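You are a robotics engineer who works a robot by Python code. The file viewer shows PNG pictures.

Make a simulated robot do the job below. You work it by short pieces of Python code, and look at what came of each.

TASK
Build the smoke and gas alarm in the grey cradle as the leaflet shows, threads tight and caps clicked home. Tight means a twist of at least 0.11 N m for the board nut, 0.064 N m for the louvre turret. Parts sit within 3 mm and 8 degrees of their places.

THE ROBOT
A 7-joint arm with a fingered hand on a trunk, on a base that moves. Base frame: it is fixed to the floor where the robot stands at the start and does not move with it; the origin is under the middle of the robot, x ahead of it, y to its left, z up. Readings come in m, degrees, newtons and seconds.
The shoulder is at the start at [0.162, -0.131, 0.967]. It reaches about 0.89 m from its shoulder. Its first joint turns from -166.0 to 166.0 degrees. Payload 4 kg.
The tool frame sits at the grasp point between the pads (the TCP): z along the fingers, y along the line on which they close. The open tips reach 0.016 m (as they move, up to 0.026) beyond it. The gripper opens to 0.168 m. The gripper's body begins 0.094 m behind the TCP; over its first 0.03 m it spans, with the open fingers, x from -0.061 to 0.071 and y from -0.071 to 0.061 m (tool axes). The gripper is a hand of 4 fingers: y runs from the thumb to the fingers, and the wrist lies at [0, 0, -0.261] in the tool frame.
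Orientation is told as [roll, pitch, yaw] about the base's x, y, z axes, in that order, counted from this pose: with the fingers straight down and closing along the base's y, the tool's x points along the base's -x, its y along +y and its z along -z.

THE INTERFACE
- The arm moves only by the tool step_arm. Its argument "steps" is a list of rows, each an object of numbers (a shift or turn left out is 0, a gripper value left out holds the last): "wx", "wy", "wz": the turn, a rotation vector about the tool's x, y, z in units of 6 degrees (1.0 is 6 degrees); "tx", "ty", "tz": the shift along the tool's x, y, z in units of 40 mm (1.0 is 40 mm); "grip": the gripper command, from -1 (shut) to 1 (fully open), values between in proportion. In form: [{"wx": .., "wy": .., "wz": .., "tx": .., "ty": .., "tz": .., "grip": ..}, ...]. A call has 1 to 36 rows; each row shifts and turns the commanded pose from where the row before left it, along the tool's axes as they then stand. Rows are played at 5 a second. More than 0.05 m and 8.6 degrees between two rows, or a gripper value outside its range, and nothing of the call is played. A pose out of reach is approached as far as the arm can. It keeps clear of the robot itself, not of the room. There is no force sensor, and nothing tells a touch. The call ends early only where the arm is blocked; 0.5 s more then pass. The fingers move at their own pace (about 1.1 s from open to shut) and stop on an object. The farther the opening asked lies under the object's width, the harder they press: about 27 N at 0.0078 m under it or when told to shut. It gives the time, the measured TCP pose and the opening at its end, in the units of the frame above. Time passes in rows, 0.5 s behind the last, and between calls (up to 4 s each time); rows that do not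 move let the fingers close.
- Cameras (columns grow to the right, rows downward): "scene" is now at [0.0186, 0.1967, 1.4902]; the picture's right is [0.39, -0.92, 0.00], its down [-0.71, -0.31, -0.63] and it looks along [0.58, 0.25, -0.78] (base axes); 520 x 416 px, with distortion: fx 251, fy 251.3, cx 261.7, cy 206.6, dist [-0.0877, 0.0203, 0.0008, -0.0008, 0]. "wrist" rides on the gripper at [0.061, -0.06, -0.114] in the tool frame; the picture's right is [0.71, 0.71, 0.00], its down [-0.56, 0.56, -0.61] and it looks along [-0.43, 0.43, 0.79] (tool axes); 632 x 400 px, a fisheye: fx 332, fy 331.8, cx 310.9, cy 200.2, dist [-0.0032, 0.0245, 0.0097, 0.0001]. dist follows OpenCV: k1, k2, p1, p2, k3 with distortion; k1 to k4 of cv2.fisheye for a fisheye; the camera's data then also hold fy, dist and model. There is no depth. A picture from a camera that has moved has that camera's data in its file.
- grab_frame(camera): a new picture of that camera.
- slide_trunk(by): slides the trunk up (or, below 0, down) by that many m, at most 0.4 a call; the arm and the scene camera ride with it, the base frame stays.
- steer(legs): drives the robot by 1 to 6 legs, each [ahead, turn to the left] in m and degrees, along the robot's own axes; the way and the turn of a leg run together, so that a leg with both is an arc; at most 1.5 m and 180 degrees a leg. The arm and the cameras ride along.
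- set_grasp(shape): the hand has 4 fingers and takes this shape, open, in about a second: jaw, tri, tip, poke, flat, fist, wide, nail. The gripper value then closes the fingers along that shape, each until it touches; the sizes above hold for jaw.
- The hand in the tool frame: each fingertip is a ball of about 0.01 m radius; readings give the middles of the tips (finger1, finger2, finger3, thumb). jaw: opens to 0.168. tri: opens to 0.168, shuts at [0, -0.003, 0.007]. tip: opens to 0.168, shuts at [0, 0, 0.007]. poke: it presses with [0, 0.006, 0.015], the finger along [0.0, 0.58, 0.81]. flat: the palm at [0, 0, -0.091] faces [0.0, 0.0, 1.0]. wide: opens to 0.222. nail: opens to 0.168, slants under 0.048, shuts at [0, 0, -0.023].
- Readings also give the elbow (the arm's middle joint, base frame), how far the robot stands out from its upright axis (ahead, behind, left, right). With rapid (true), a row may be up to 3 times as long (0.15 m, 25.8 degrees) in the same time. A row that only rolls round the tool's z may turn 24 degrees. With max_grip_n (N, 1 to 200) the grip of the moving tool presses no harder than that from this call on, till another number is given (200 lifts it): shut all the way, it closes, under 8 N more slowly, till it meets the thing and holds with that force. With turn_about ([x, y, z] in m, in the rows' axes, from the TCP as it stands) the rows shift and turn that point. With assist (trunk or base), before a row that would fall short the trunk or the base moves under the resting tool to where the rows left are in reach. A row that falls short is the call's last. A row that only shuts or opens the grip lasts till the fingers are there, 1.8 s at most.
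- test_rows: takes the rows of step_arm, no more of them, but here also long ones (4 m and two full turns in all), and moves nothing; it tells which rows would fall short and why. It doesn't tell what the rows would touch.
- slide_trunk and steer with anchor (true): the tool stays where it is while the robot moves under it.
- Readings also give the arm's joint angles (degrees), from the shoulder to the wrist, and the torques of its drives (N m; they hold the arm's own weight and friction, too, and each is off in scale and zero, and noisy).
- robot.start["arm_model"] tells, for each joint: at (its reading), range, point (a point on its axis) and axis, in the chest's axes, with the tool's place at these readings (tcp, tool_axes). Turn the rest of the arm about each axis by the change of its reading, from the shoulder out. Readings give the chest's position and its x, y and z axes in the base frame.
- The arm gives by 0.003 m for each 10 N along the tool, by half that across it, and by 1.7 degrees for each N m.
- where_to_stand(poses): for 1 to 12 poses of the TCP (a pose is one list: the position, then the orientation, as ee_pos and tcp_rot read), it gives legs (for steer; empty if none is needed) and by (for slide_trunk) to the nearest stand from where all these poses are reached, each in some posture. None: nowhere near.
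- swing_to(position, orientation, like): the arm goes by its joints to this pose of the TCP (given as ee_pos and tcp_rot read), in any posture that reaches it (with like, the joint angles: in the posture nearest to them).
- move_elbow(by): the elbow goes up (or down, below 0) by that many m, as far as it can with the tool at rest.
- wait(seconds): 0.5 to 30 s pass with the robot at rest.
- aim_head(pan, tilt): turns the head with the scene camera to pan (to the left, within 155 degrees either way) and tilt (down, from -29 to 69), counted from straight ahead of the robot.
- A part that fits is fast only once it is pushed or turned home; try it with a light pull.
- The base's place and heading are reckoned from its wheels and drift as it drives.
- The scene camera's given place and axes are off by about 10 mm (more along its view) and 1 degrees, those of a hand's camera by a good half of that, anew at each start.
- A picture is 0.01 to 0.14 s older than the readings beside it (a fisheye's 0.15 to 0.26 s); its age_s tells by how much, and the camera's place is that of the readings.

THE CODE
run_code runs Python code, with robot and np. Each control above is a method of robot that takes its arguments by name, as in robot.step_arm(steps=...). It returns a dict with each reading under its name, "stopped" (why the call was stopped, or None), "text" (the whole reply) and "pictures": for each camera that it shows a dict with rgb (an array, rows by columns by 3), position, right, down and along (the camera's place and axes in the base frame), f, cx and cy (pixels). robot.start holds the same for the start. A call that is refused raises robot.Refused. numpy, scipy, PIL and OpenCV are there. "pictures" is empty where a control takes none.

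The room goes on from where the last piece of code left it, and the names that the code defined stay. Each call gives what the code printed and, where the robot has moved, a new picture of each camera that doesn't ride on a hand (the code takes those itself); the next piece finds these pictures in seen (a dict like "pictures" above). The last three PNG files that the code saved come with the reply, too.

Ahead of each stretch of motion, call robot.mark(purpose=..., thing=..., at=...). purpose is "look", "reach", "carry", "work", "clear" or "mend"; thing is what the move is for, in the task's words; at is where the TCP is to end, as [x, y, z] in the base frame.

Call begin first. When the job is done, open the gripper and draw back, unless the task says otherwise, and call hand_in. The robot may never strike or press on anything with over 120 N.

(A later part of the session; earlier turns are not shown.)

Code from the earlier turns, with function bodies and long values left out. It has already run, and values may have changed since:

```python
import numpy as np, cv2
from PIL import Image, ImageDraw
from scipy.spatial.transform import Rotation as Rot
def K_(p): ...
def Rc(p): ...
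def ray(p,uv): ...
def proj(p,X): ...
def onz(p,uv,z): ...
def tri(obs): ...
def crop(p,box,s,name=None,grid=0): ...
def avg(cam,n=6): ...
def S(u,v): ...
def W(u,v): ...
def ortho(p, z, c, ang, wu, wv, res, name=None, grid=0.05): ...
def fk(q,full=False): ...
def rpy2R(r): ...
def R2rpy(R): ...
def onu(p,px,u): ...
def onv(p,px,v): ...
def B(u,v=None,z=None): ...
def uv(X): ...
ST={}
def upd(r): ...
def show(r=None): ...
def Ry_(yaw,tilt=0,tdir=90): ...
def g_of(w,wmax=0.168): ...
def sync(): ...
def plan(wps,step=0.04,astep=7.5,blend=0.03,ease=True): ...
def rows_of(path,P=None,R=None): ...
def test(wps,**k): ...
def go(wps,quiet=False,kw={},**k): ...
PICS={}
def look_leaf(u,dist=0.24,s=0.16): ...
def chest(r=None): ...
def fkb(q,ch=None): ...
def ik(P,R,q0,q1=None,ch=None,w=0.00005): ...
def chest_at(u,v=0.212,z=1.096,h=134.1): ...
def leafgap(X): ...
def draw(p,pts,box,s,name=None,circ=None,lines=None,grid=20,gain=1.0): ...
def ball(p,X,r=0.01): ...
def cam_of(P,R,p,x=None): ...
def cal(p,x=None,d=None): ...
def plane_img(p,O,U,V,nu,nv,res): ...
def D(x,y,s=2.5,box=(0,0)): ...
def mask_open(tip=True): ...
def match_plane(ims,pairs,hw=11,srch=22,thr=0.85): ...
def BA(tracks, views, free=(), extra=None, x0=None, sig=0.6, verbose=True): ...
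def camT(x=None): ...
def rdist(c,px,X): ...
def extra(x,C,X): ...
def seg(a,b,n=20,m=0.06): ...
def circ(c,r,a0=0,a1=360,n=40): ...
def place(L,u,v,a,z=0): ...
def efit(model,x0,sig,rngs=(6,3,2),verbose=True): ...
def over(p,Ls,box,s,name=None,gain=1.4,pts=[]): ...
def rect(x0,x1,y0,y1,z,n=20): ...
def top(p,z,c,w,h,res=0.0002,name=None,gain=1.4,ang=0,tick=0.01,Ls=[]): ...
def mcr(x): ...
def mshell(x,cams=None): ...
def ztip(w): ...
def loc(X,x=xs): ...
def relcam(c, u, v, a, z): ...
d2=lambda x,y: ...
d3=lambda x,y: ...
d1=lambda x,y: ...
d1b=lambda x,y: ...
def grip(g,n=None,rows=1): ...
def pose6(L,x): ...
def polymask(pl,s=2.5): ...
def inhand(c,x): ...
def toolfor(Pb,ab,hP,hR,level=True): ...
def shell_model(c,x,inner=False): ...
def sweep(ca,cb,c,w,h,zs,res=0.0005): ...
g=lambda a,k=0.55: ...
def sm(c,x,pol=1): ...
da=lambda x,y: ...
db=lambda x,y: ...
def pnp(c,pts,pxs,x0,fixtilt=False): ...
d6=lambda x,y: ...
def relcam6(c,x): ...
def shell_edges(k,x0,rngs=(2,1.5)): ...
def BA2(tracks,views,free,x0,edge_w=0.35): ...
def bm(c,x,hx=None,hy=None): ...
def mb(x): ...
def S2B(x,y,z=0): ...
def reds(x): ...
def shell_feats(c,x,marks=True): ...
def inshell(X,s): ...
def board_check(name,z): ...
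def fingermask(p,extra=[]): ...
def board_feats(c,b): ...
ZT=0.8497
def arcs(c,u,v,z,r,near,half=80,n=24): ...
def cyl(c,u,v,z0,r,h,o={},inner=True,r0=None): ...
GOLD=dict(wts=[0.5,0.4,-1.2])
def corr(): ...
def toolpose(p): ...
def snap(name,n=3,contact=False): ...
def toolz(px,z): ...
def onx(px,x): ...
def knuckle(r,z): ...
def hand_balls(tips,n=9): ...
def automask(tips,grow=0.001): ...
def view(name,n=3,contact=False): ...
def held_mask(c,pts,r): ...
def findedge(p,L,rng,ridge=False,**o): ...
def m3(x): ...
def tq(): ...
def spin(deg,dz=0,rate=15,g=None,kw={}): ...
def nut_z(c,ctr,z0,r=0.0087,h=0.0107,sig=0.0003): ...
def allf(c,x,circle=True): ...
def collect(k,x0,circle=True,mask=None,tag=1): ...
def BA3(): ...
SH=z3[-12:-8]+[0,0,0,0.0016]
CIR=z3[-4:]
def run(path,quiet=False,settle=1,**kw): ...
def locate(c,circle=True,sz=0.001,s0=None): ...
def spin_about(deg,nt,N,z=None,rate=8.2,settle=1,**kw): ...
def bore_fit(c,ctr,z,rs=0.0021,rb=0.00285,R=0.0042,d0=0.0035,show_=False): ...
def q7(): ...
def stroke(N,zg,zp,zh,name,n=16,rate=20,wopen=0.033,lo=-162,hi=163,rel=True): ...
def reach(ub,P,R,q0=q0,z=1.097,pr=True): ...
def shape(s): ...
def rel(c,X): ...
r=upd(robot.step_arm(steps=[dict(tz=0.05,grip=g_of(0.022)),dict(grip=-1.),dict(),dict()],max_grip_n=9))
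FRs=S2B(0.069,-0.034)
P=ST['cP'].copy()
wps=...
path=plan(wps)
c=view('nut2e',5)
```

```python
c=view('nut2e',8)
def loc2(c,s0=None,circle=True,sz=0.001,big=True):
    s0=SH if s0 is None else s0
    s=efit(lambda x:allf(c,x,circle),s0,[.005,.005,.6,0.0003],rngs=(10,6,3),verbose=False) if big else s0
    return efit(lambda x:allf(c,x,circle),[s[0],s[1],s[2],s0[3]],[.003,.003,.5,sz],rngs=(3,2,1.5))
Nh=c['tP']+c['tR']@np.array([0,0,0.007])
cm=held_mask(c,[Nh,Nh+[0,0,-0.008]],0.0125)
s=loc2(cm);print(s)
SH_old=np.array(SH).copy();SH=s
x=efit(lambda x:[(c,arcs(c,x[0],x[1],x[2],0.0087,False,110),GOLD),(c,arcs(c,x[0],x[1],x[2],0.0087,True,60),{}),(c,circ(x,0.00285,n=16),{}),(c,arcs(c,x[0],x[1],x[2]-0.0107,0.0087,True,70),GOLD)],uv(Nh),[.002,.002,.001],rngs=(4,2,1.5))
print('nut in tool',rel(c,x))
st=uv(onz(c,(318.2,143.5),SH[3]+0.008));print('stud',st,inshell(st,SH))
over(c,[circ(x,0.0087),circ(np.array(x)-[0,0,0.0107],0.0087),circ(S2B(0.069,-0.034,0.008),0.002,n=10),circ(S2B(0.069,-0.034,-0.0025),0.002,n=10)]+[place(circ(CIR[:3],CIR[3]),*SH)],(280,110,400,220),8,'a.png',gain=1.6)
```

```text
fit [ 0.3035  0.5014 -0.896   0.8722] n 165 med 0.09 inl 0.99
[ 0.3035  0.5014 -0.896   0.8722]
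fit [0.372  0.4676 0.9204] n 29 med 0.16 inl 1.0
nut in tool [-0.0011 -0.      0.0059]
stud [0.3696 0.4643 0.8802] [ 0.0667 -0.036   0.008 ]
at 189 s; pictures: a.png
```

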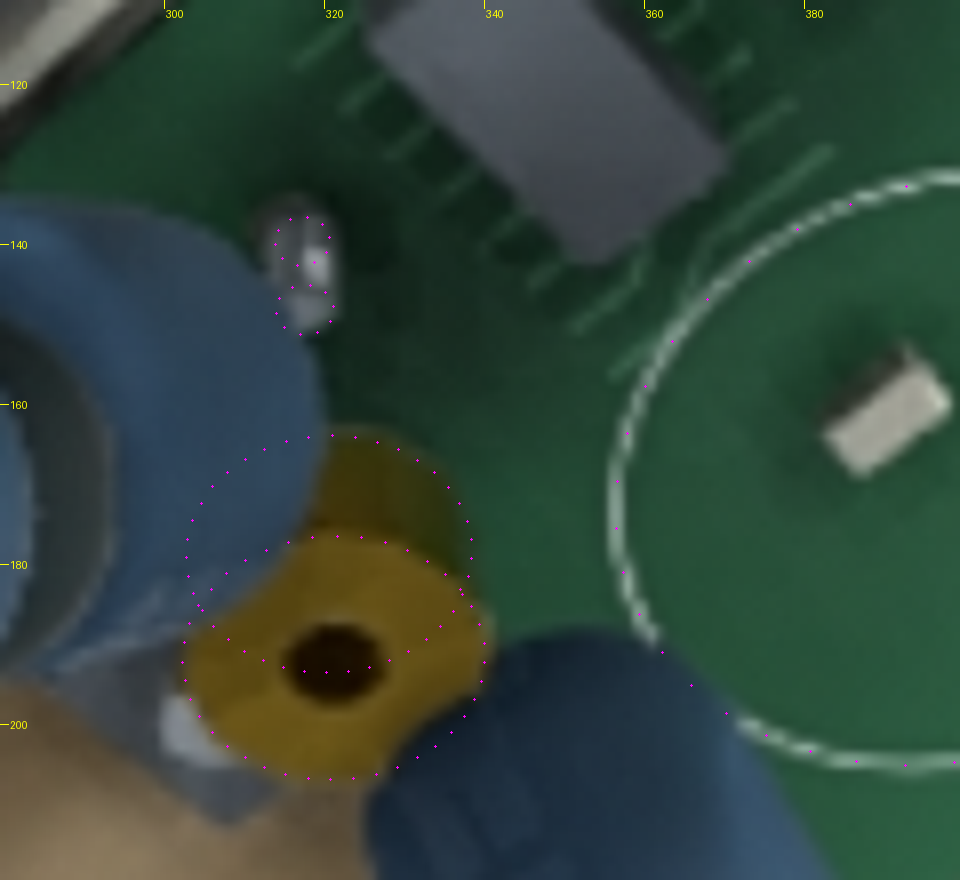

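```python
nt2=rel(c,x)
tgt=S2B(0.069,-0.034,0.0217)
d=B(tgt-x);print(uv(d))
Rl=Ry_(-45)
go([dict(P=ST['cP']+d*[1,1,0.4],R=Rl),dict(P=ST['cP']+d,step=0.008)],kw=dict(settle=2))
c=view('nut2f',6)
def nutfit(c,nt):
    return efit(lambda x:[(c,arcs(c,x[0],x[1],x[2],0.0087,False,110),GOLD),(c,arcs(c,x[0],x[1],x[2],0.0087,True,60),{}),(c,circ(x,0.00285,n=16),{}),(c,arcs(c,x[0],x[1],x[2]-0.0107,0.0087,True,70),GOLD)],uv(c['tP']+c['tR']@nt),[.002,.002,.001],rngs=(4,2,1.5))
x=nutfit(c,nt2);Nh=B(x)
s=loc2(held_mask(c,[Nh,Nh+[0,0,-0.008]],0.0125),big=False);print('nut in shell',inshell(x,s),'tool',rel(c,x))
over(c,[circ(x,0.0087),circ(np.array(x)-[0,0,0.0107],0.0087),circ(place([0.069,-0.034,0.008],*s),0.002,n=10),circ(place([0.069,-0.034,-0.0025],*s),0.002,n=10)],(280,125,380,225),8,'a.png',gain=1.8)
```

```text
[-0.0001 -0.0013 -0.0265]
t 190.2 uvz [0.3717 0.4669 0.9013] rot [-0.4, -0.3, -44.9] w 0.0162 tip stop None
  q [111.3, 54.9, 41.4, 78.2, 0.7, 60.2, -77.5] tq [0.27, -0.21, -16.99, -5.46, 0.08, -0.03, 0.02] chestz 1.0991 base [-0.0868  0.2067] 134.4
  err uvz mm [0.6 0.6 2.8] deg [-0.4 -0.3  0.1]
fit [0.3723 0.4669 0.8942] n 29 med 0.16 inl 0.93
fit [ 0.3044  0.501  -0.8817  0.8718] n 166 med 0.12 inl 0.96
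nut in shell [ 0.0684 -0.0331  0.0224] tool [-0.0011 -0.      0.0058]
at 190 s; pictures: scene, a.png
```

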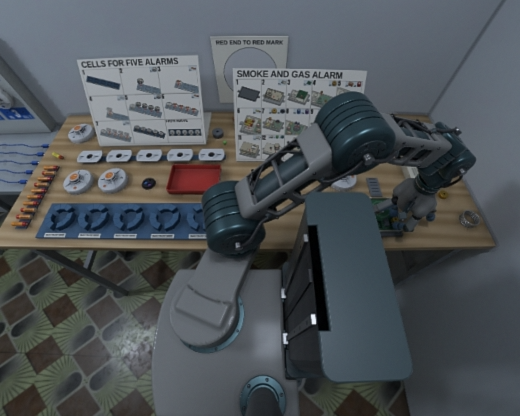

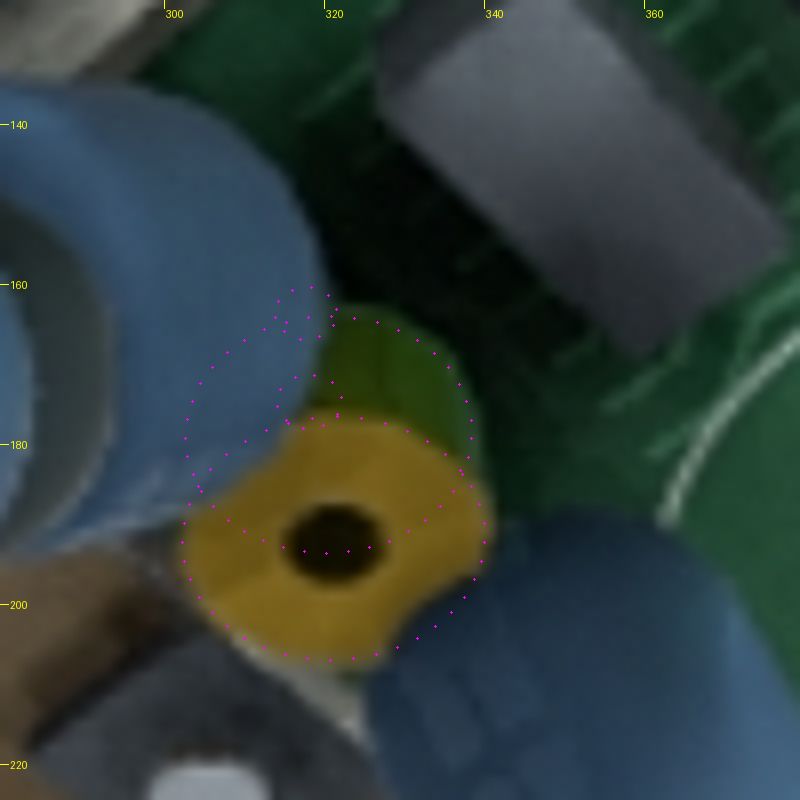

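```python
P=ST['cP']+B(0.0009,-0.0007,0)
go([dict(P=P+[0,0,-0.002],step=0.002),dict(P=P+[0,0,-0.0100],step=0.003)],kw=dict(settle=2))
c=view('nut2g',6,True)
x=nutfit(c,nt2);Nh=B(x)
s=loc2(held_mask(c,[Nh,Nh+[0,0,-0.008]],0.0125),big=False);print('nut in shell',inshell(x,s),'tool',rel(c,x),ST['r']['fingertips'])
over(c,[circ(x,0.0087),circ(np.array(x)-[0,0,0.0107],0.0087),circ(place([0.069,-0.034,0.008],*s),0.002,n=10),circ(place([0.069,-0.034,-0.0025],*s),0.002,n=10)],(280,125,380,225),8,'a.png',gain=1.8)
```

```text
t 191.9 uvz [0.3719 0.4663 0.8901] rot [-0.4, -0.3, -44.9] w 0.0167 tip stop None
  q [111.4, 55.0, 42.7, 78.3, 0.7, 58.9, -77.6] tq [0.28, -0.14, -17.27, -5.64, 0.15, -0.08, 0.02] chestz 1.0991 base [-0.0868  0.2066] 134.4
  err uvz mm [-0.1  0.7  1.6] deg [-0.4 -0.3  0.1]
fit [0.3724 0.4656 0.8847] n 25 med 0.19 inl 1.0
fit [ 0.3035  0.5002 -0.6506  0.8727] n 159 med 0.13 inl 0.98
nut in shell [ 0.0693 -0.0338  0.0119] tool [-0.0009  0.0003  0.0055] [[0.1059, 0.0003, 0.0004], [0.0, 0.0163, 0.0069], [-0.1058, 0.0002, 0.0006], [0.0002, -0.0172, 0.0056]]
at 192 s; pictures: scene, a.png
```

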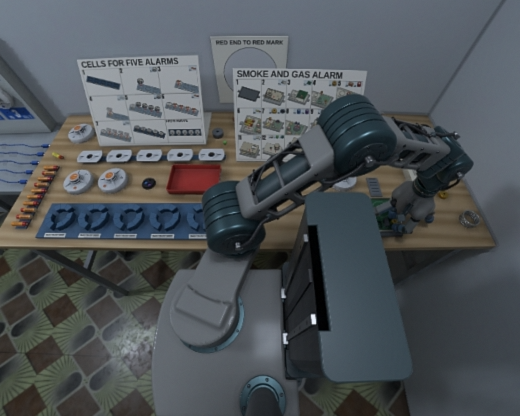

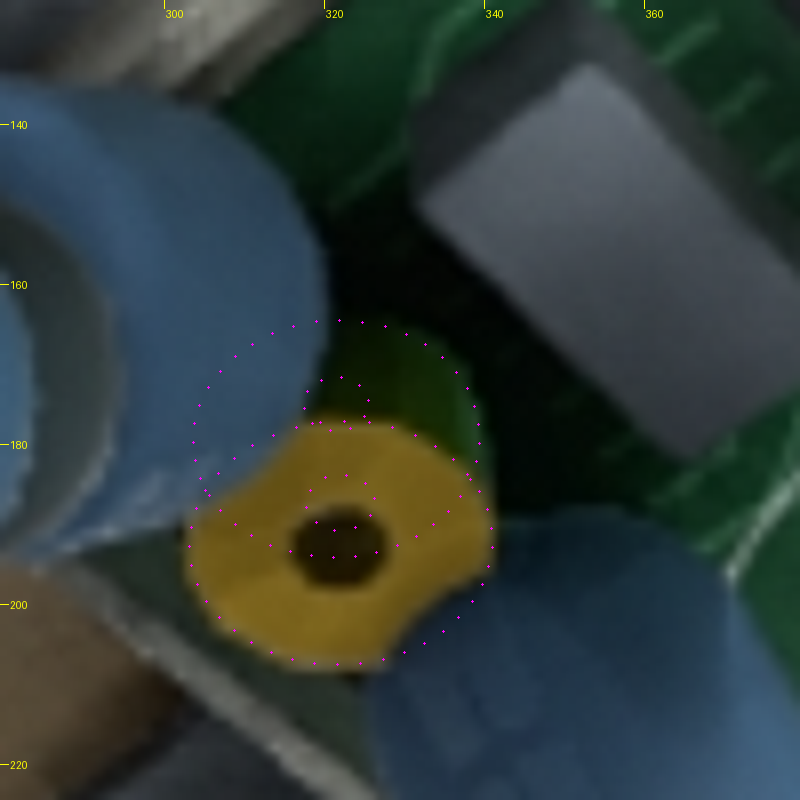

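```python
SH=np.array([0.3037,0.5008,-0.85,0.8722])
N2b=uv(c['tP']+c['tR']@nt2);print(N2b,uv(ST['cP']))
robot.mark(purpose='work',thing='second board nut',at=[float(a) for a in B(N2b[0],N2b[1],0.892)])
Nc=ST['cP']+ST['cR']@np.array([nt2[0],nt2[1],0])
spin_about(22,nt2,Nc,z=ST['cP'][2]-0.0015,rate=6,settle=0)
P=ST['cP'].copy()
go([dict(g=g_of(0.028)),dict(P=np.r_[Nc[:2],0.915],g=g_of(0.034),step=0.012)],quiet=True,kw=dict(settle=1))
c=view('nut2h',5)
x=nut_z(c,N2b,0.885,sig=0.002);s=loc2(c,big=False);print('nut in shell',inshell(x,s),'tool',rel(c,x),uv(ST['cP']),x)
crop(g(c['rgb'],0.7),(272,115,372,215),7,'a.png',grid=10)
```

```text
[0.3726 0.4652 0.8843] [0.372  0.4656 0.8885]
  err uvz mm [-0.7 -0.2  2. ] deg [0.  0.  0.2]
  q7 -55.5 z 0.889 tq [0.88, -0.26, -16.06, -5.64, 0.13, -0.45, 0.17] w 0.0162
  err uvz mm [ 0.8 -0.6  2.4] deg [-0.07 -0.19  0.1 ]
fit [0.3719 0.4655 0.8846] n 52 med 0.15 inl 1.0
fit [ 0.3036  0.5007 -0.6478  0.8714] n 154 med 0.12 inl 0.96
nut in shell [ 0.0687 -0.0344  0.0132] tool [ 0.001  -0.0007  0.0316] [0.3731 0.4655 0.915 ] [0.3719 0.4655 0.8846]
at 195 s; pictures: scene, a.png
```

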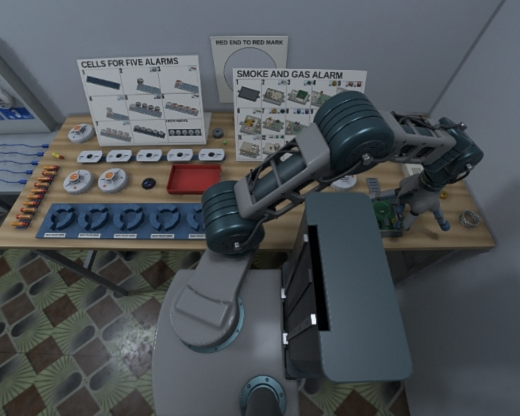

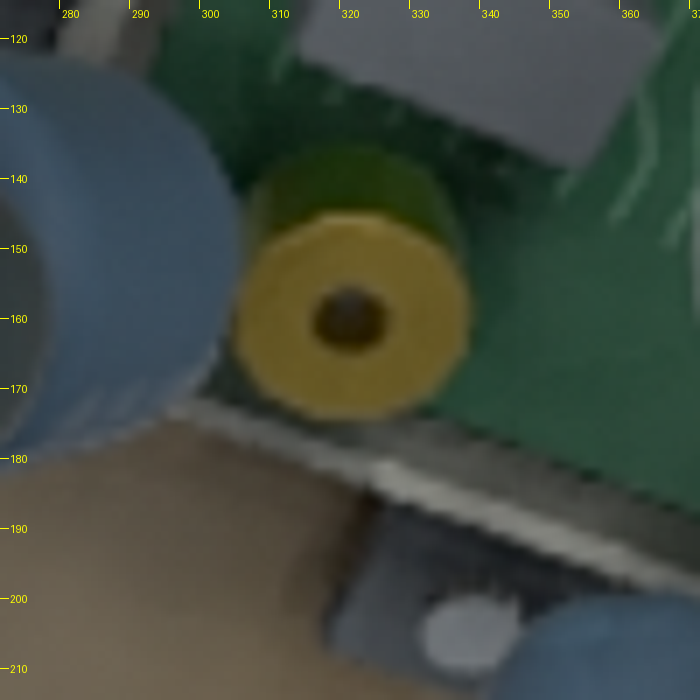

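```python
NC=np.array([0.3716,0.4658])
shape('jaw')
def roll_rows(deg,rate,g,slow=0):
    n=int(np.ceil((abs(deg)-slow*3)/rate));s=np.sign(deg)
    return [dict(wz=float(s*(abs(deg)-slow*3)/n/6),grip=g)]*n+[dict(wz=float(s*0.5),grip=g)]*slow
def play(rows,**kw):
    for i in range(0,len(rows),36):
        r=upd(robot.step_arm(steps=rows[i:i+36],**kw))
        for w in rows[i:i+36]:
            ST['cP']=ST['cP']+ST['cR']@np.array([w.get('tx',0),w.get('ty',0),w.get('tz',0)])*0.04
            ST['cR']=ST['cR']@Rot.from_rotvec(np.array([w.get('wx',0),w.get('wy',0),w.get('wz',0)])*6,degrees=True).as_matrix();ST['g']=w.get('grip',ST['g'])
        if r['stopped'] or 'short' in r['text']: print('!!',r['text']);break
    print('t',r['time_s'],'q7',q7(),'P',np.round(uv(ST['P']),4),'err',np.round(uv(ST['P']-ST['cP'])*1000,1),'tq',r['joint torques'],'tips',np.round(np.array(r['fingertips'])*1000).astype(int).tolist())
    return r
GS=g_of(0.002)
def to_rows(P,n,R=None,g=None):
    R=ST['cR'] if R is None else R;t=R.T@P/0.04/n
    return [dict(tx=float(t[0]),ty=float(t[1]),tz=float(t[2]),grip=ST['g'] if g is None else g)]*n
a=-165-q7()
Rn=ST['cR']@Rot.from_euler('z',a,degrees=True).as_matrix()
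play(roll_rows(a,20,GS)+[dict(grip=GS)]+to_rows(B(NC[0],NC[1],0.903)-ST['cP'],2,Rn,GS)+to_rows(np.array([0,0,-0.009]),2,Rn,GS)+[dict()])
play(roll_rows(330,23,GS,slow=2))
```

```text
t 198.9 q7 -163.4 P [0.373  0.4658 0.896 ] err [ 1.4 -0.   2. ] tq [0.13, -0.05, -17.13, -5.12, 0.07, -0.04, -0.01] tips [[56, 0, 7], [-1, 54, 6], [-56, 0, 7], [0, -50, 8]]
t 202.9 q7 163.6 P [0.3718 0.466  0.8989] err [0.2 0.2 4.9] tq [0.68, -0.26, -14.03, -4.29, 0.09, -0.54, -0.03] tips [[23, 0, 7], [1, 7, 6], [-14, 0, 8], [0, -15, 7]]
at 203 s; pictures: scene
```

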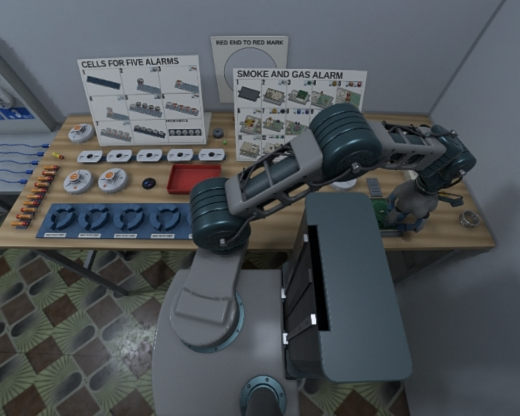

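```python
c=view('nut2i',5,True);print(ST['r']['text'])
s=loc2(c,big=False)
over(c,[place(L,*SH) for L in rect(-.09,.09,-.06,.06,0)]+[place(circ(CIR[:3],CIR[3]),*SH),circ(S2B(0.069,-0.034,0.013),0.0087)],(0,0,632,400),2,'a.png',gain=1.5)
```

```text
time_s: 202.9
ee_pos: [0.5924, 0.0666, 0.8989]
tcp_rot: [0.2, 0.3, 72.3]
grip_width: 0.0095
shape: jaw
fingertips: [[0.0229, -0.0005, 0.0069], [0.0007, 0.0072, 0.0057], [-0.0141, 0.0, 0.0081], [-0.0005, -0.0152, 0.0074]]
joint angles: [101.7, 66.3, 48.1, 66.9, 0.8, 65.2, 163.6]
joint torques: [0.68, -0.26, -14.03, -4.29, 0.09, -0.54, -0.03]
elbow: [0.3648, 0.2175, 1.2487]
joints allow a turn about the tool's z of: [10.0, -340.0]
trunk travel left (down, up): [-0.583, 0.007]
robot x, y, heading: [0.0847, 0.2075, 134.4]
stands out: [0.255, 0.567, 0.267, 0.324]
chest position: [0.0848, 0.2091, 1.0998]
chest axes: [[-0.6999, 0.7142, -0.0007], [-0.7142, -0.6999, -0.0003], [-0.0006, 0.0003, 1.0]]
head pan, tilt: [-90.0, 58.1]
fit [ 0.3041  0.5007 -0.9622  0.8715] n 42 med 0.31 inl 0.95
at 203 s; pictures: a.png
```

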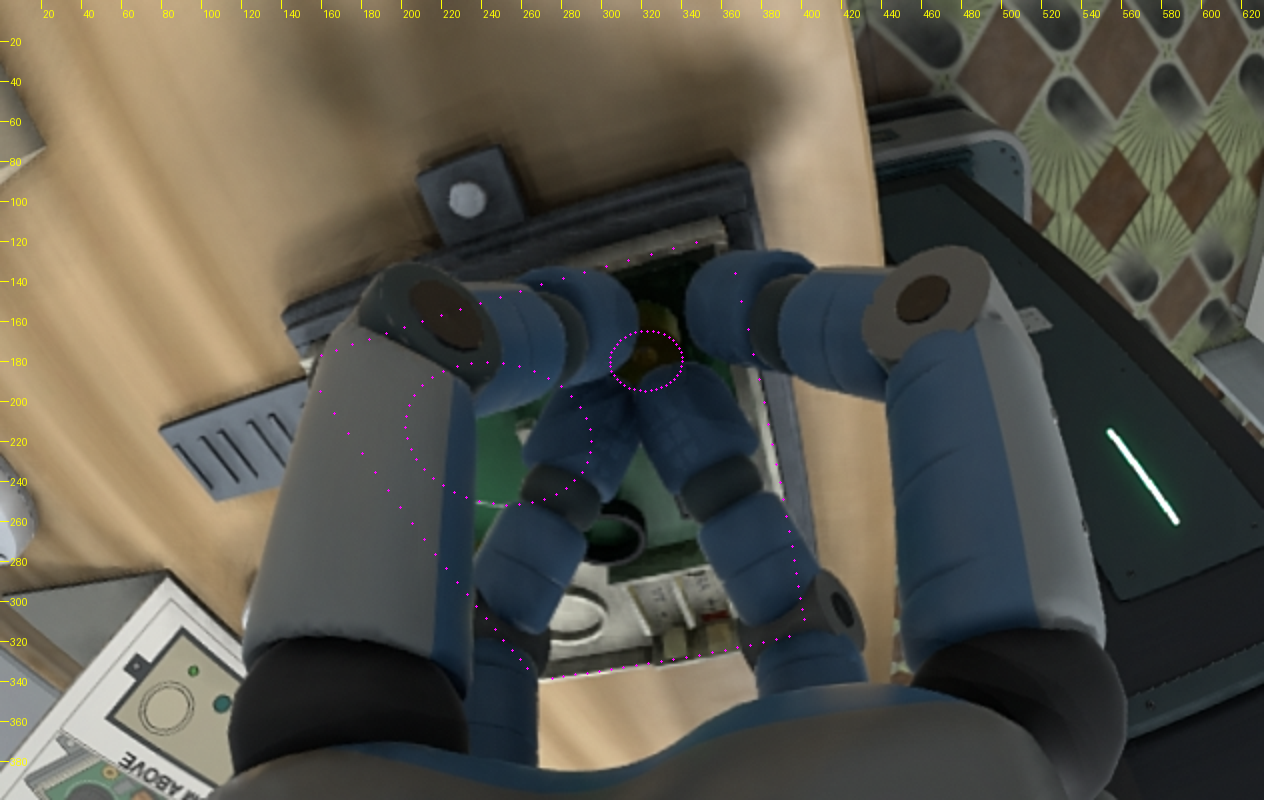

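```python
GS=g_of(0.004)
rows=to_rows(np.array([0,0,0.011]),2,g=g_of(0.022))+roll_rows(-60,24,g_of(0.022))+roll_rows(-270,24,GS)
play(rows,max_grip_n=200)
c=view('nut2j',4);crop(g(c['rgb'],0.7),(242,110,402,250),5,'a.png',grid=10)
```

```text
t 206.9 q7 -163.7 P [0.372  0.4652 0.9061] err [ 0.4 -0.6  1.1] tq [0.25, 0.37, -17.23, -5.2, 0.0, -0.11, -0.03] tips [[13, 0, 7], [0, 13, 7], [-13, 0, 8], [0, -11, 7]]
at 207 s; pictures: scene, a.png
```

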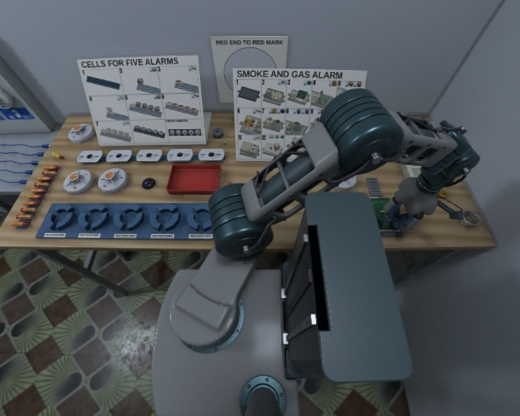

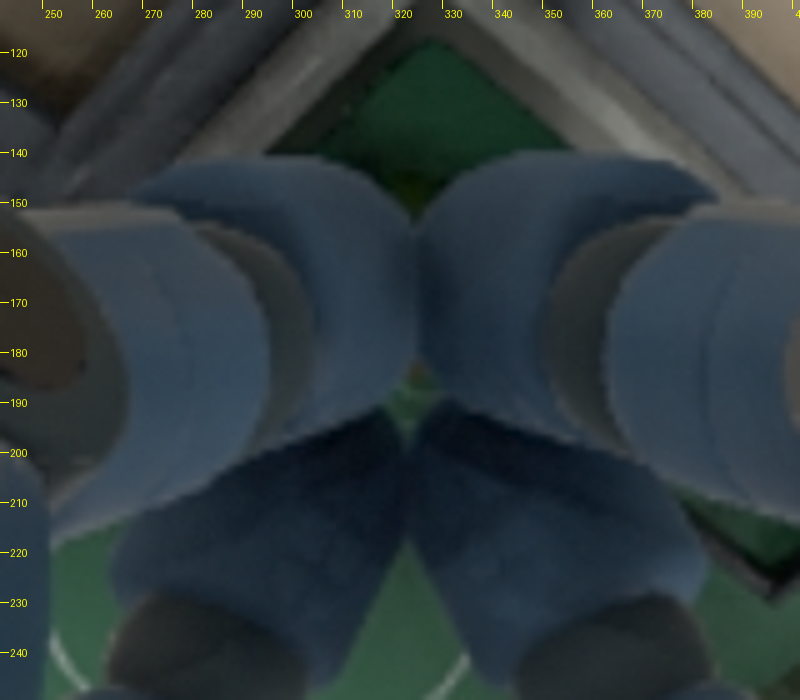

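```python
def zrows(z,n,g=None): return to_rows(np.array([0,0,z-ST['cP'][2]]),n,g=g)
play(zrows(0.8935,3)+[dict()])
play(roll_rows(330,23,GS,slow=2))
```

```text
t 208.1 q7 -163.6 P [0.3722 0.4659 0.8988] err [0.6 0.1 5.3] tq [-0.01, -0.08, -12.82, -3.41, 0.01, -0.15, -0.03] tips [[12, 0, 6], [0, 12, 6], [-13, 0, 8], [0, -11, 7]]
t 212.0 q7 163.3 P [0.3715 0.4656 0.8984] err [-0.1 -0.2  4.9] tq [-0.61, -0.93, -15.06, -4.03, -0.17, -0.05, -0.02] tips [[12, 0, 7], [-1, 11, 5], [-12, 0, 6], [0, -11, 7]]
at 212 s; pictures: scene
```

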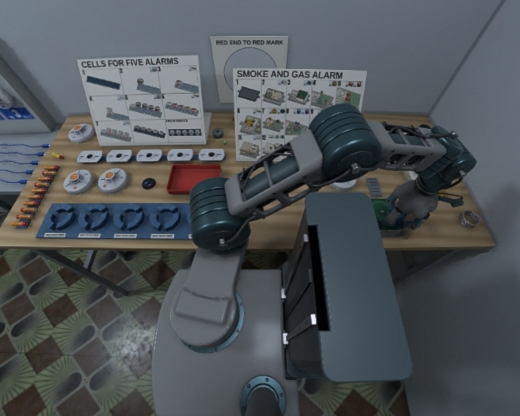

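```python
def topstroke(zp,zl,deg=327):
    play(zrows(zl,2)+roll_rows(-deg,24,GS)+zrows(zp,2) if False else to_rows(np.array([0,0,zl-ST['cP'][2]]),2)+roll_rows(-deg,24,GS)+to_rows(np.array([0,0,zp-zl]),2)+[dict()]+roll_rows(deg,23.5,GS,slow=2))
    return ST['r']['joint torques'][6]
for zp in (0.8922,0.8914,0.8906):
    t7=topstroke(zp,zp+0.0105)
    if t7>0.06: break
```

```text
t 219.6 q7 162.8 P [0.3742 0.4643 0.8964] err [ 2.6 -1.5  4.2] tq [0.34, 0.25, -14.87, -3.68, 0.11, -0.29, 0.0] tips [[12, 0, 7], [0, 12, 6], [-11, 0, 7], [-1, -10, 8]]
t 227.1 q7 163.2 P [0.3727 0.4661 0.8962] err [1.1 0.3 4.8] tq [-0.83, -0.75, -15.93, -4.1, -0.13, 0.11, -0.02] tips [[9, 0, 6], [0, 10, 6], [-10, 0, 5], [0, -10, 5]]
t 234.7 q7 162.8 P [0.3741 0.4654 0.8962] err [ 2.5 -0.4  5.6] tq [0.28, -0.39, -14.16, -3.95, -0.1, -0.57, 0.04] tips [[11, 0, 7], [1, 10, 6], [-13, 0, 7], [0, -12, 6]]
at 235 s; pictures: scene
```

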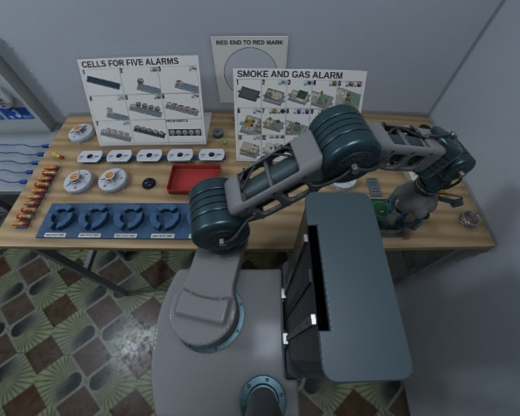

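```python
play(zrows(0.901,2)+roll_rows(15-q7(),24,GS)+to_rows(B(-0.0008,0,0.884-0.901),3)+[dict()]+roll_rows(41,6,GS,slow=3))
```

```text
t 239.5 q7 56.8 P [0.371  0.4646 0.8963] err [-1.3 -0.7 12.3] tq [0.14, -0.2, -7.79, -1.25, -0.12, -1.04, 0.11] tips [[11, 0, 7], [0, 12, 7], [-12, 0, 6], [0, -11, 6]]
at 240 s; pictures: scene
```

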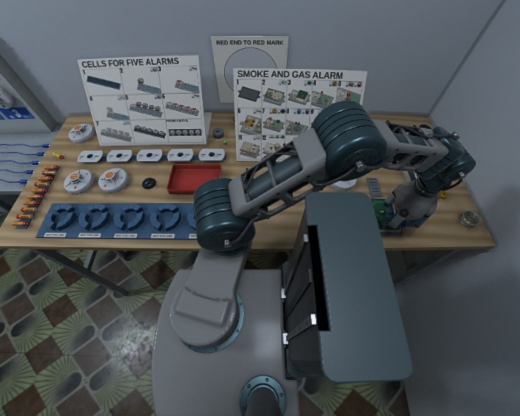

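```python
play(roll_rows(30,5,GS,slow=3))
play(roll_rows(30,5,GS,slow=3))
```

```text
t 241.6 q7 86.9 P [0.3714 0.4647 0.8963] err [-0.9 -0.7 12.3] tq [-0.39, -0.96, -8.33, -1.26, -0.29, -0.54, 0.05] tips [[11, 0, 8], [0, 12, 7], [-10, 0, 6], [0, -13, 6]]
t 243.8 q7 116.5 P [0.3713 0.4642 0.8966] err [-1.  -1.2 12.6] tq [-1.15, -1.06, -8.2, -1.1, -0.36, -0.6, 0.03] tips [[11, 0, 8], [0, 13, 8], [-10, 0, 6], [0, -12, 6]]
at 244 s; pictures: scene
```

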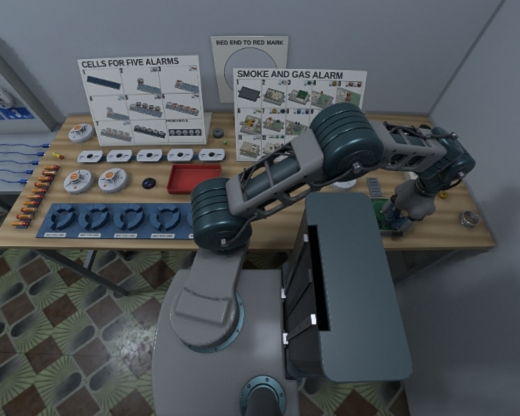

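```python
play(zrows(0.899,3)+[dict(grip=g_of(0.034))]+[dict()]*3)
c=view('nut2k',6)
x=nut_z(c,S2B(0.069,-0.034),0.882,sig=0.002);s=loc2(c,big=False);print('nut in shell',inshell(x,s),'tool',rel(c,x),uv(ST['cP']),x)
W_=Image.new('RGB',(1080,630))
for i,n in enumerate(['nut1J','nut2k']): W_.paste(crop(g(PICS[n]['rgb'],0.6),(292,140,352,210),9,grid=10),(i*540,0))
W_.save('a.png');crop(g(c['rgb'],0.7),(0,0,632,400),2,'b.png',grid=50)
```

```text
t 245.7 q7 116.8 P [0.3736 0.4658 0.9012] err [1.3 0.4 2.2] tq [0.05, -0.2, -18.13, -5.59, 0.04, -0.04, -0.02] tips [[26, 1, 7], [0, 26, 7], [-26, 0, 7], [0, -27, 7]]
fit [0.3729 0.4657 0.8818] n 49 med 0.24 inl 0.94
fit [ 0.3039  0.5005 -0.9473  0.8703] n 86 med 0.29 inl 0.85
nut in shell [ 0.0697 -0.0337  0.0115] tool [0.0005 0.0005 0.0183] [0.3723 0.4654 0.899 ] [0.3729 0.4657 0.8818]
at 246 s; pictures: scene, a.png, b.png
```

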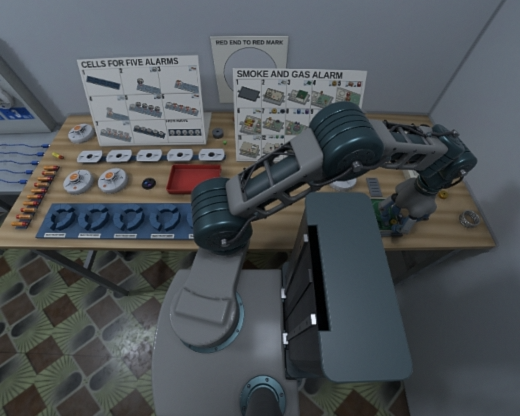

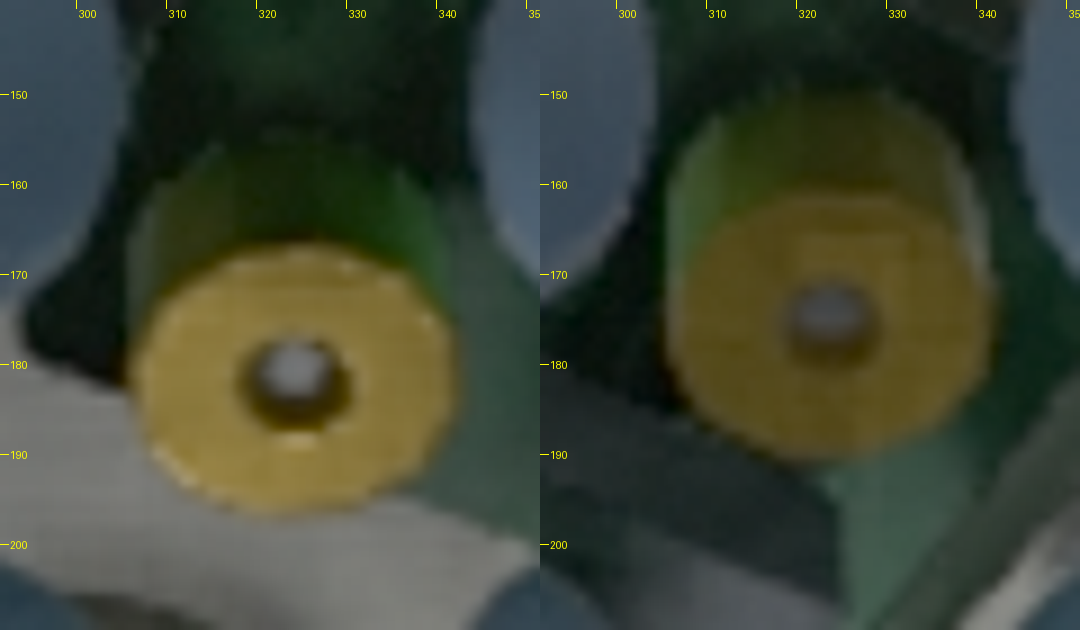

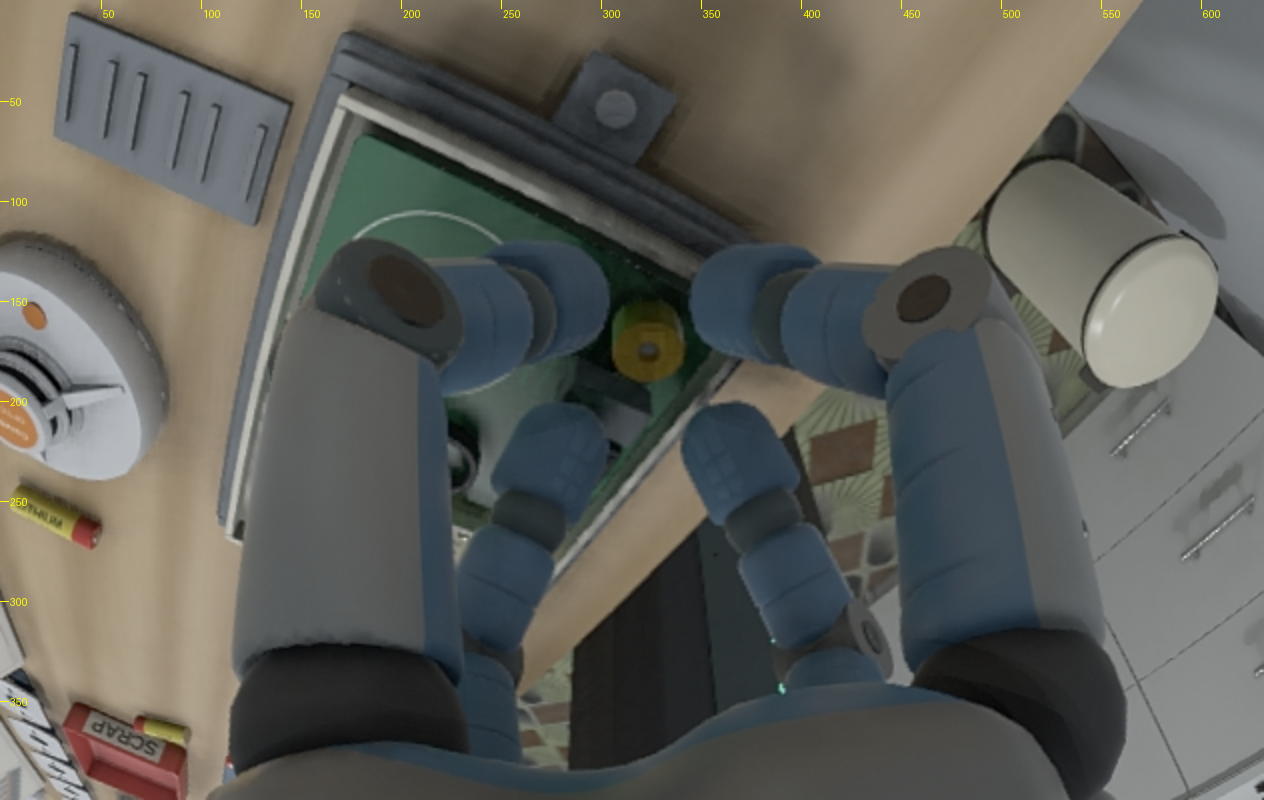

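```python
GS=g_of(0.002)
play(zrows(0.902,1)+roll_rows(-100-q7(),24,GS)+to_rows(B(0,0,0.884-0.902),3,g=GS)+[dict()])
for k in range(6):
    r=play(roll_rows(44,12,GS,slow=3))
    if r['joint torques'][6]>0.17 or q7()>125: break
```

```text
t 248.8 q7 -98.5 P [0.3731 0.4653 0.8974] err [ 0.8 -0.1 13.4] tq [1.43, 0.53, -4.83, 0.08, 0.32, -0.75, 0.0] tips [[9, 0, 6], [0, 9, 7], [-9, 0, 8], [0, -10, 7]]
t 250.3 q7 -55.5 P [0.373  0.4649 0.8974] err [ 0.7 -0.5 13.4] tq [-0.11, -0.51, -4.4, -0.34, -0.05, -0.94, 0.08] tips [[9, 0, 6], [0, 9, 7], [-8, 0, 7], [0, -10, 7]]
t 251.9 q7 -11.8 P [0.3732 0.4649 0.8974] err [ 0.9 -0.5 13.4] tq [0.44, -0.9, -4.73, -0.28, -0.11, -0.77, 0.1] tips [[9, 0, 6], [0, 9, 7], [-8, 0, 7], [0, -10, 7]]
t 253.3 q7 32.0 P [0.3731 0.4653 0.8978] err [ 0.8 -0.1 13.8] tq [0.54, -0.38, -5.17, -0.82, -0.13, -0.92, 0.12] tips [[9, 0, 6], [0, 9, 7], [-8, 0, 7], [0, -10, 7]]
t 254.9 q7 75.8 P [0.3728 0.4653 0.8978] err [ 0.5 -0.1 13.8] tq [0.45, -1.07, -5.03, -0.35, -0.15, -0.9, 0.11] tips [[9, 0, 6], [0, 9, 7], [-8, 0, 7], [0, -10, 7]]
t 256.3 q7 119.5 P [0.3725 0.4654 0.8978] err [ 0.2  0.  13.8] tq [0.69, -0.67, -6.01, -1.39, -0.2, -1.64, 0.13] tips [[9, 0, 6], [0, 9, 7], [-8, 0, 7], [0, -10, 7]]
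t 257.9 q7 163.6 P [0.3724 0.4644 0.8983] err [ 0.2 -1.  14.3] tq [0.73, 0.09, -6.01, -0.48, 0.24, -1.22, 0.09] tips [[9, 0, 6], [0, 9, 7], [-8, 0, 7], [0, -10, 7]]
at 258 s; pictures: scene
```

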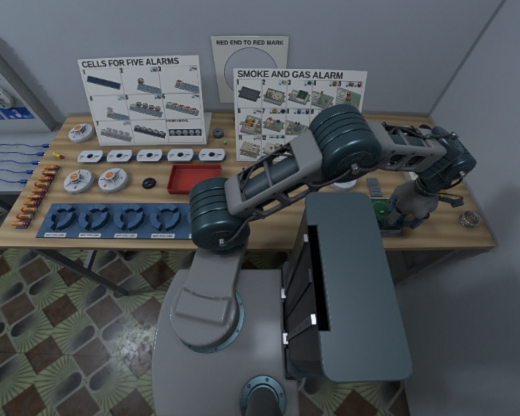

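```python
play(zrows(0.901,3)+roll_rows(-62,21,GS)+to_rows(B(0,0,0.8755-0.901),5,g=GS)+[dict()])
play(roll_rows(24,5,GS,slow=3))
play(roll_rows(18,3,GS,slow=3))
```

```text
t 260.3 q7 102.1 P [0.3727 0.4661 0.8973] err [ 0.4  0.7 21.8] tq [1.87, 0.88, 3.02, 3.42, 0.29, -1.27, 0.0] tips [[9, 0, 6], [0, 9, 7], [-8, 0, 7], [0, -10, 7]]
t 261.8 q7 125.4 P [0.3722 0.4649 0.8965] err [-0.1 -0.5 21. ] tq [0.31, -0.07, 2.45, 3.15, 0.04, -1.7, 0.18] tips [[9, 0, 6], [0, 9, 7], [-8, 0, 7], [0, -10, 7]]
t 263.3 q7 143.6 P [0.3725 0.4653 0.8964] err [ 0.2 -0.1 20.9] tq [0.58, -0.41, 2.49, 2.36, -0.06, -2.13, 0.13] tips [[9, 0, 6], [0, 9, 7], [-8, 0, 7], [0, -10, 7]]
at 263 s; pictures: scene
```

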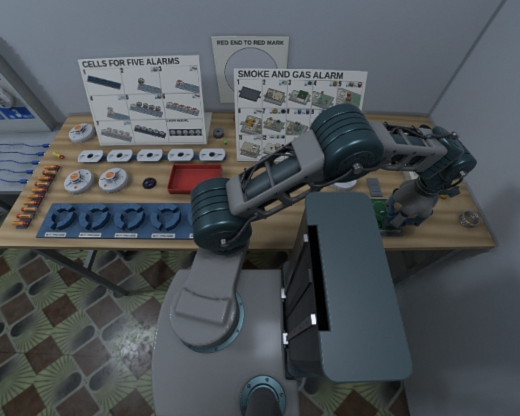

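```python
for k in range(3):
    r=upd(robot.wait(seconds=0.5));print(r['joint torques'])
```

```text
[0.68, -0.48, 2.32, 2.56, -0.02, -2.11, 0.1]
[1.03, -0.54, 2.23, 2.42, -0.04, -2.1, 0.09]
[0.78, -0.6, 1.97, 2.45, -0.04, -2.11, 0.1]
at 265 s; pictures: scene
```

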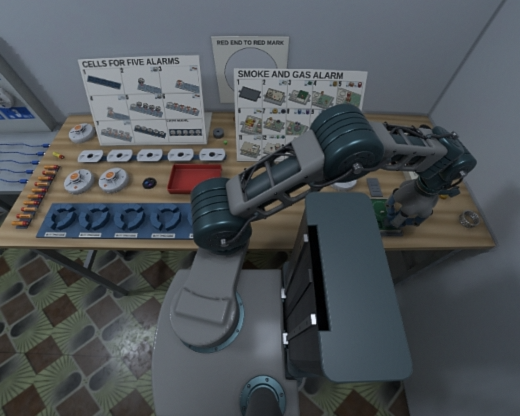

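```python
sc=PICS['sc_m09'];c=cal('nut2a')
crop(g(sc['rgb'],0.8),(170,40,290,180),7,'a.png',grid=10)
for nm,px in dict(l1_foot_left=(236,161),l1_foot_right=(352.5,162),l2_foot_right=(206,143.5),l2_back_right=(211,111.5),wall1=(220,111.5),wall2=(400,114.5),l2_foot_left=(100,145)).items(): print(nm,uv(onz(sc,px,ZT)))
print('wedge corner (wrist)',uv(onz(c,(29.7,333.3),ZT)),'wedge bottom',uv(onz(c,(0,326),ZT)),'wall',uv(onz(c,(0,338),ZT)),uv(onz(c,(37,350),ZT)))
c1=cal('leaf1')
print('leaf1 pic',uv(c1['position']))
for nm,px in dict(l1_foot_left=(405.5,12),l2_foot_right=(487,96),l2_back=(436,186),wall=(420,186)).items(): print(nm,uv(onz(c1,px,ZT)))
crop(g(c1['rgb'],0.8),(390,0,560,380),2.8,'b.png',grid=20)
```

```text
l1_foot_left [-0.1151  0.7426  0.8497]
l1_foot_right [0.3114 0.7359 0.8497]
l2_foot_right [-0.235   0.8346  0.8497]
l2_back_right [-0.236   1.029   0.8497]
wall1 [-0.1971  1.0279  0.8497]
wall2 [0.5871 1.0153 0.8497]
l2_foot_left [-0.6619  0.8414  0.8497]
wedge corner (wrist) [-0.105   0.926   0.8497] wedge bottom [0.0041 0.9282 0.8497] wall [0.0798 1.007  0.8497] [-0.0544  1.0197  0.8497]
leaf1 pic [-0.0278  0.6014  1.1207]
l1_foot_left [-0.1124  0.7351  0.8497]
l2_foot_right [-0.2313  0.8267  0.8497]
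l2_back [-0.2268  1.0183  0.8497]
wall [-0.1996  1.0187  0.8497]
at 265 s; pictures: a.png, b.png
```

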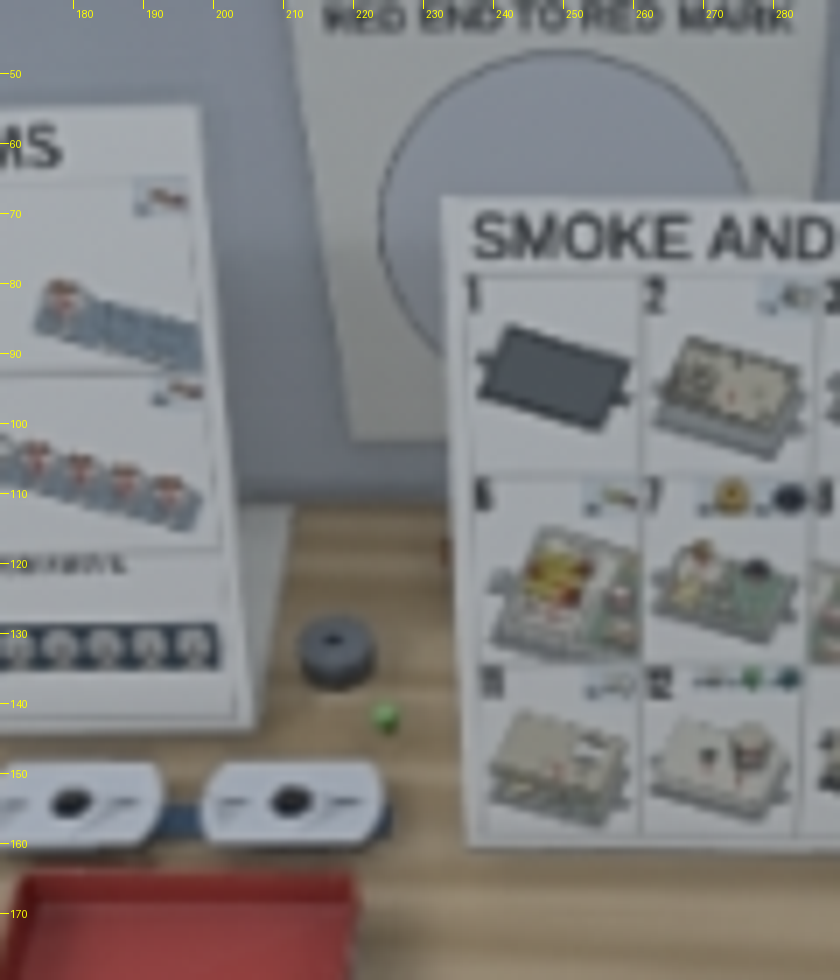

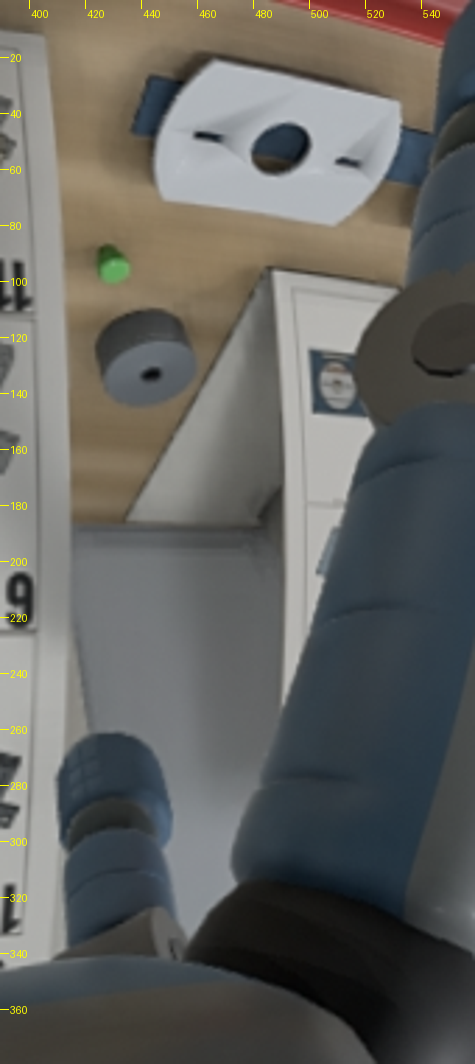

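```python
c1=cal('leaf1');c2=cal('leaf2')
crop(g(c1['rgb'],0.8),(380,280,520,400),7,'a.png',grid=10)
crop(g(c2['rgb'],0.8),(520,0,632,400),3,'b.png',grid=20)
print(uv(c2['position']),uv(sc['position']))
def onplane(p,px,axis,val):
    d=uv(ray(p,px));o=uv(p['position']);return o+d*(val-o[axis])/d[axis]
for u_ in (-0.11,-0.115): print(onplane(c1,(415.5,340),0,u_),onplane(c1,(413,150),0,u_),onplane(c2,(601.5,345),0,u_))
print('l1 right top (scene)',onplane(sc,(366.7,70.7),0,0.3114),'l2 left top',onplane(sc,(77,59),0,-0.662),'l2 right top',onplane(sc,(198,54.5),0,-0.234))
```

```text
[0.173  0.617  1.1128] [-0.0288  0.121   1.5329]
[-0.11    0.8587  1.0958] [-0.11    0.7993  0.958 ] [-0.11    0.8798  1.1219]
[-0.115   0.8744  1.0943] [-0.115   0.8114  0.9481] [-0.115   0.8844  1.122 ]
l1 right top (scene) [0.3114 0.8831 1.1149] l2 left top [-0.662   0.9953  1.113 ] l2 right top [-0.234   0.9903  1.1116]
at 265 s; pictures: a.png, b.png
```

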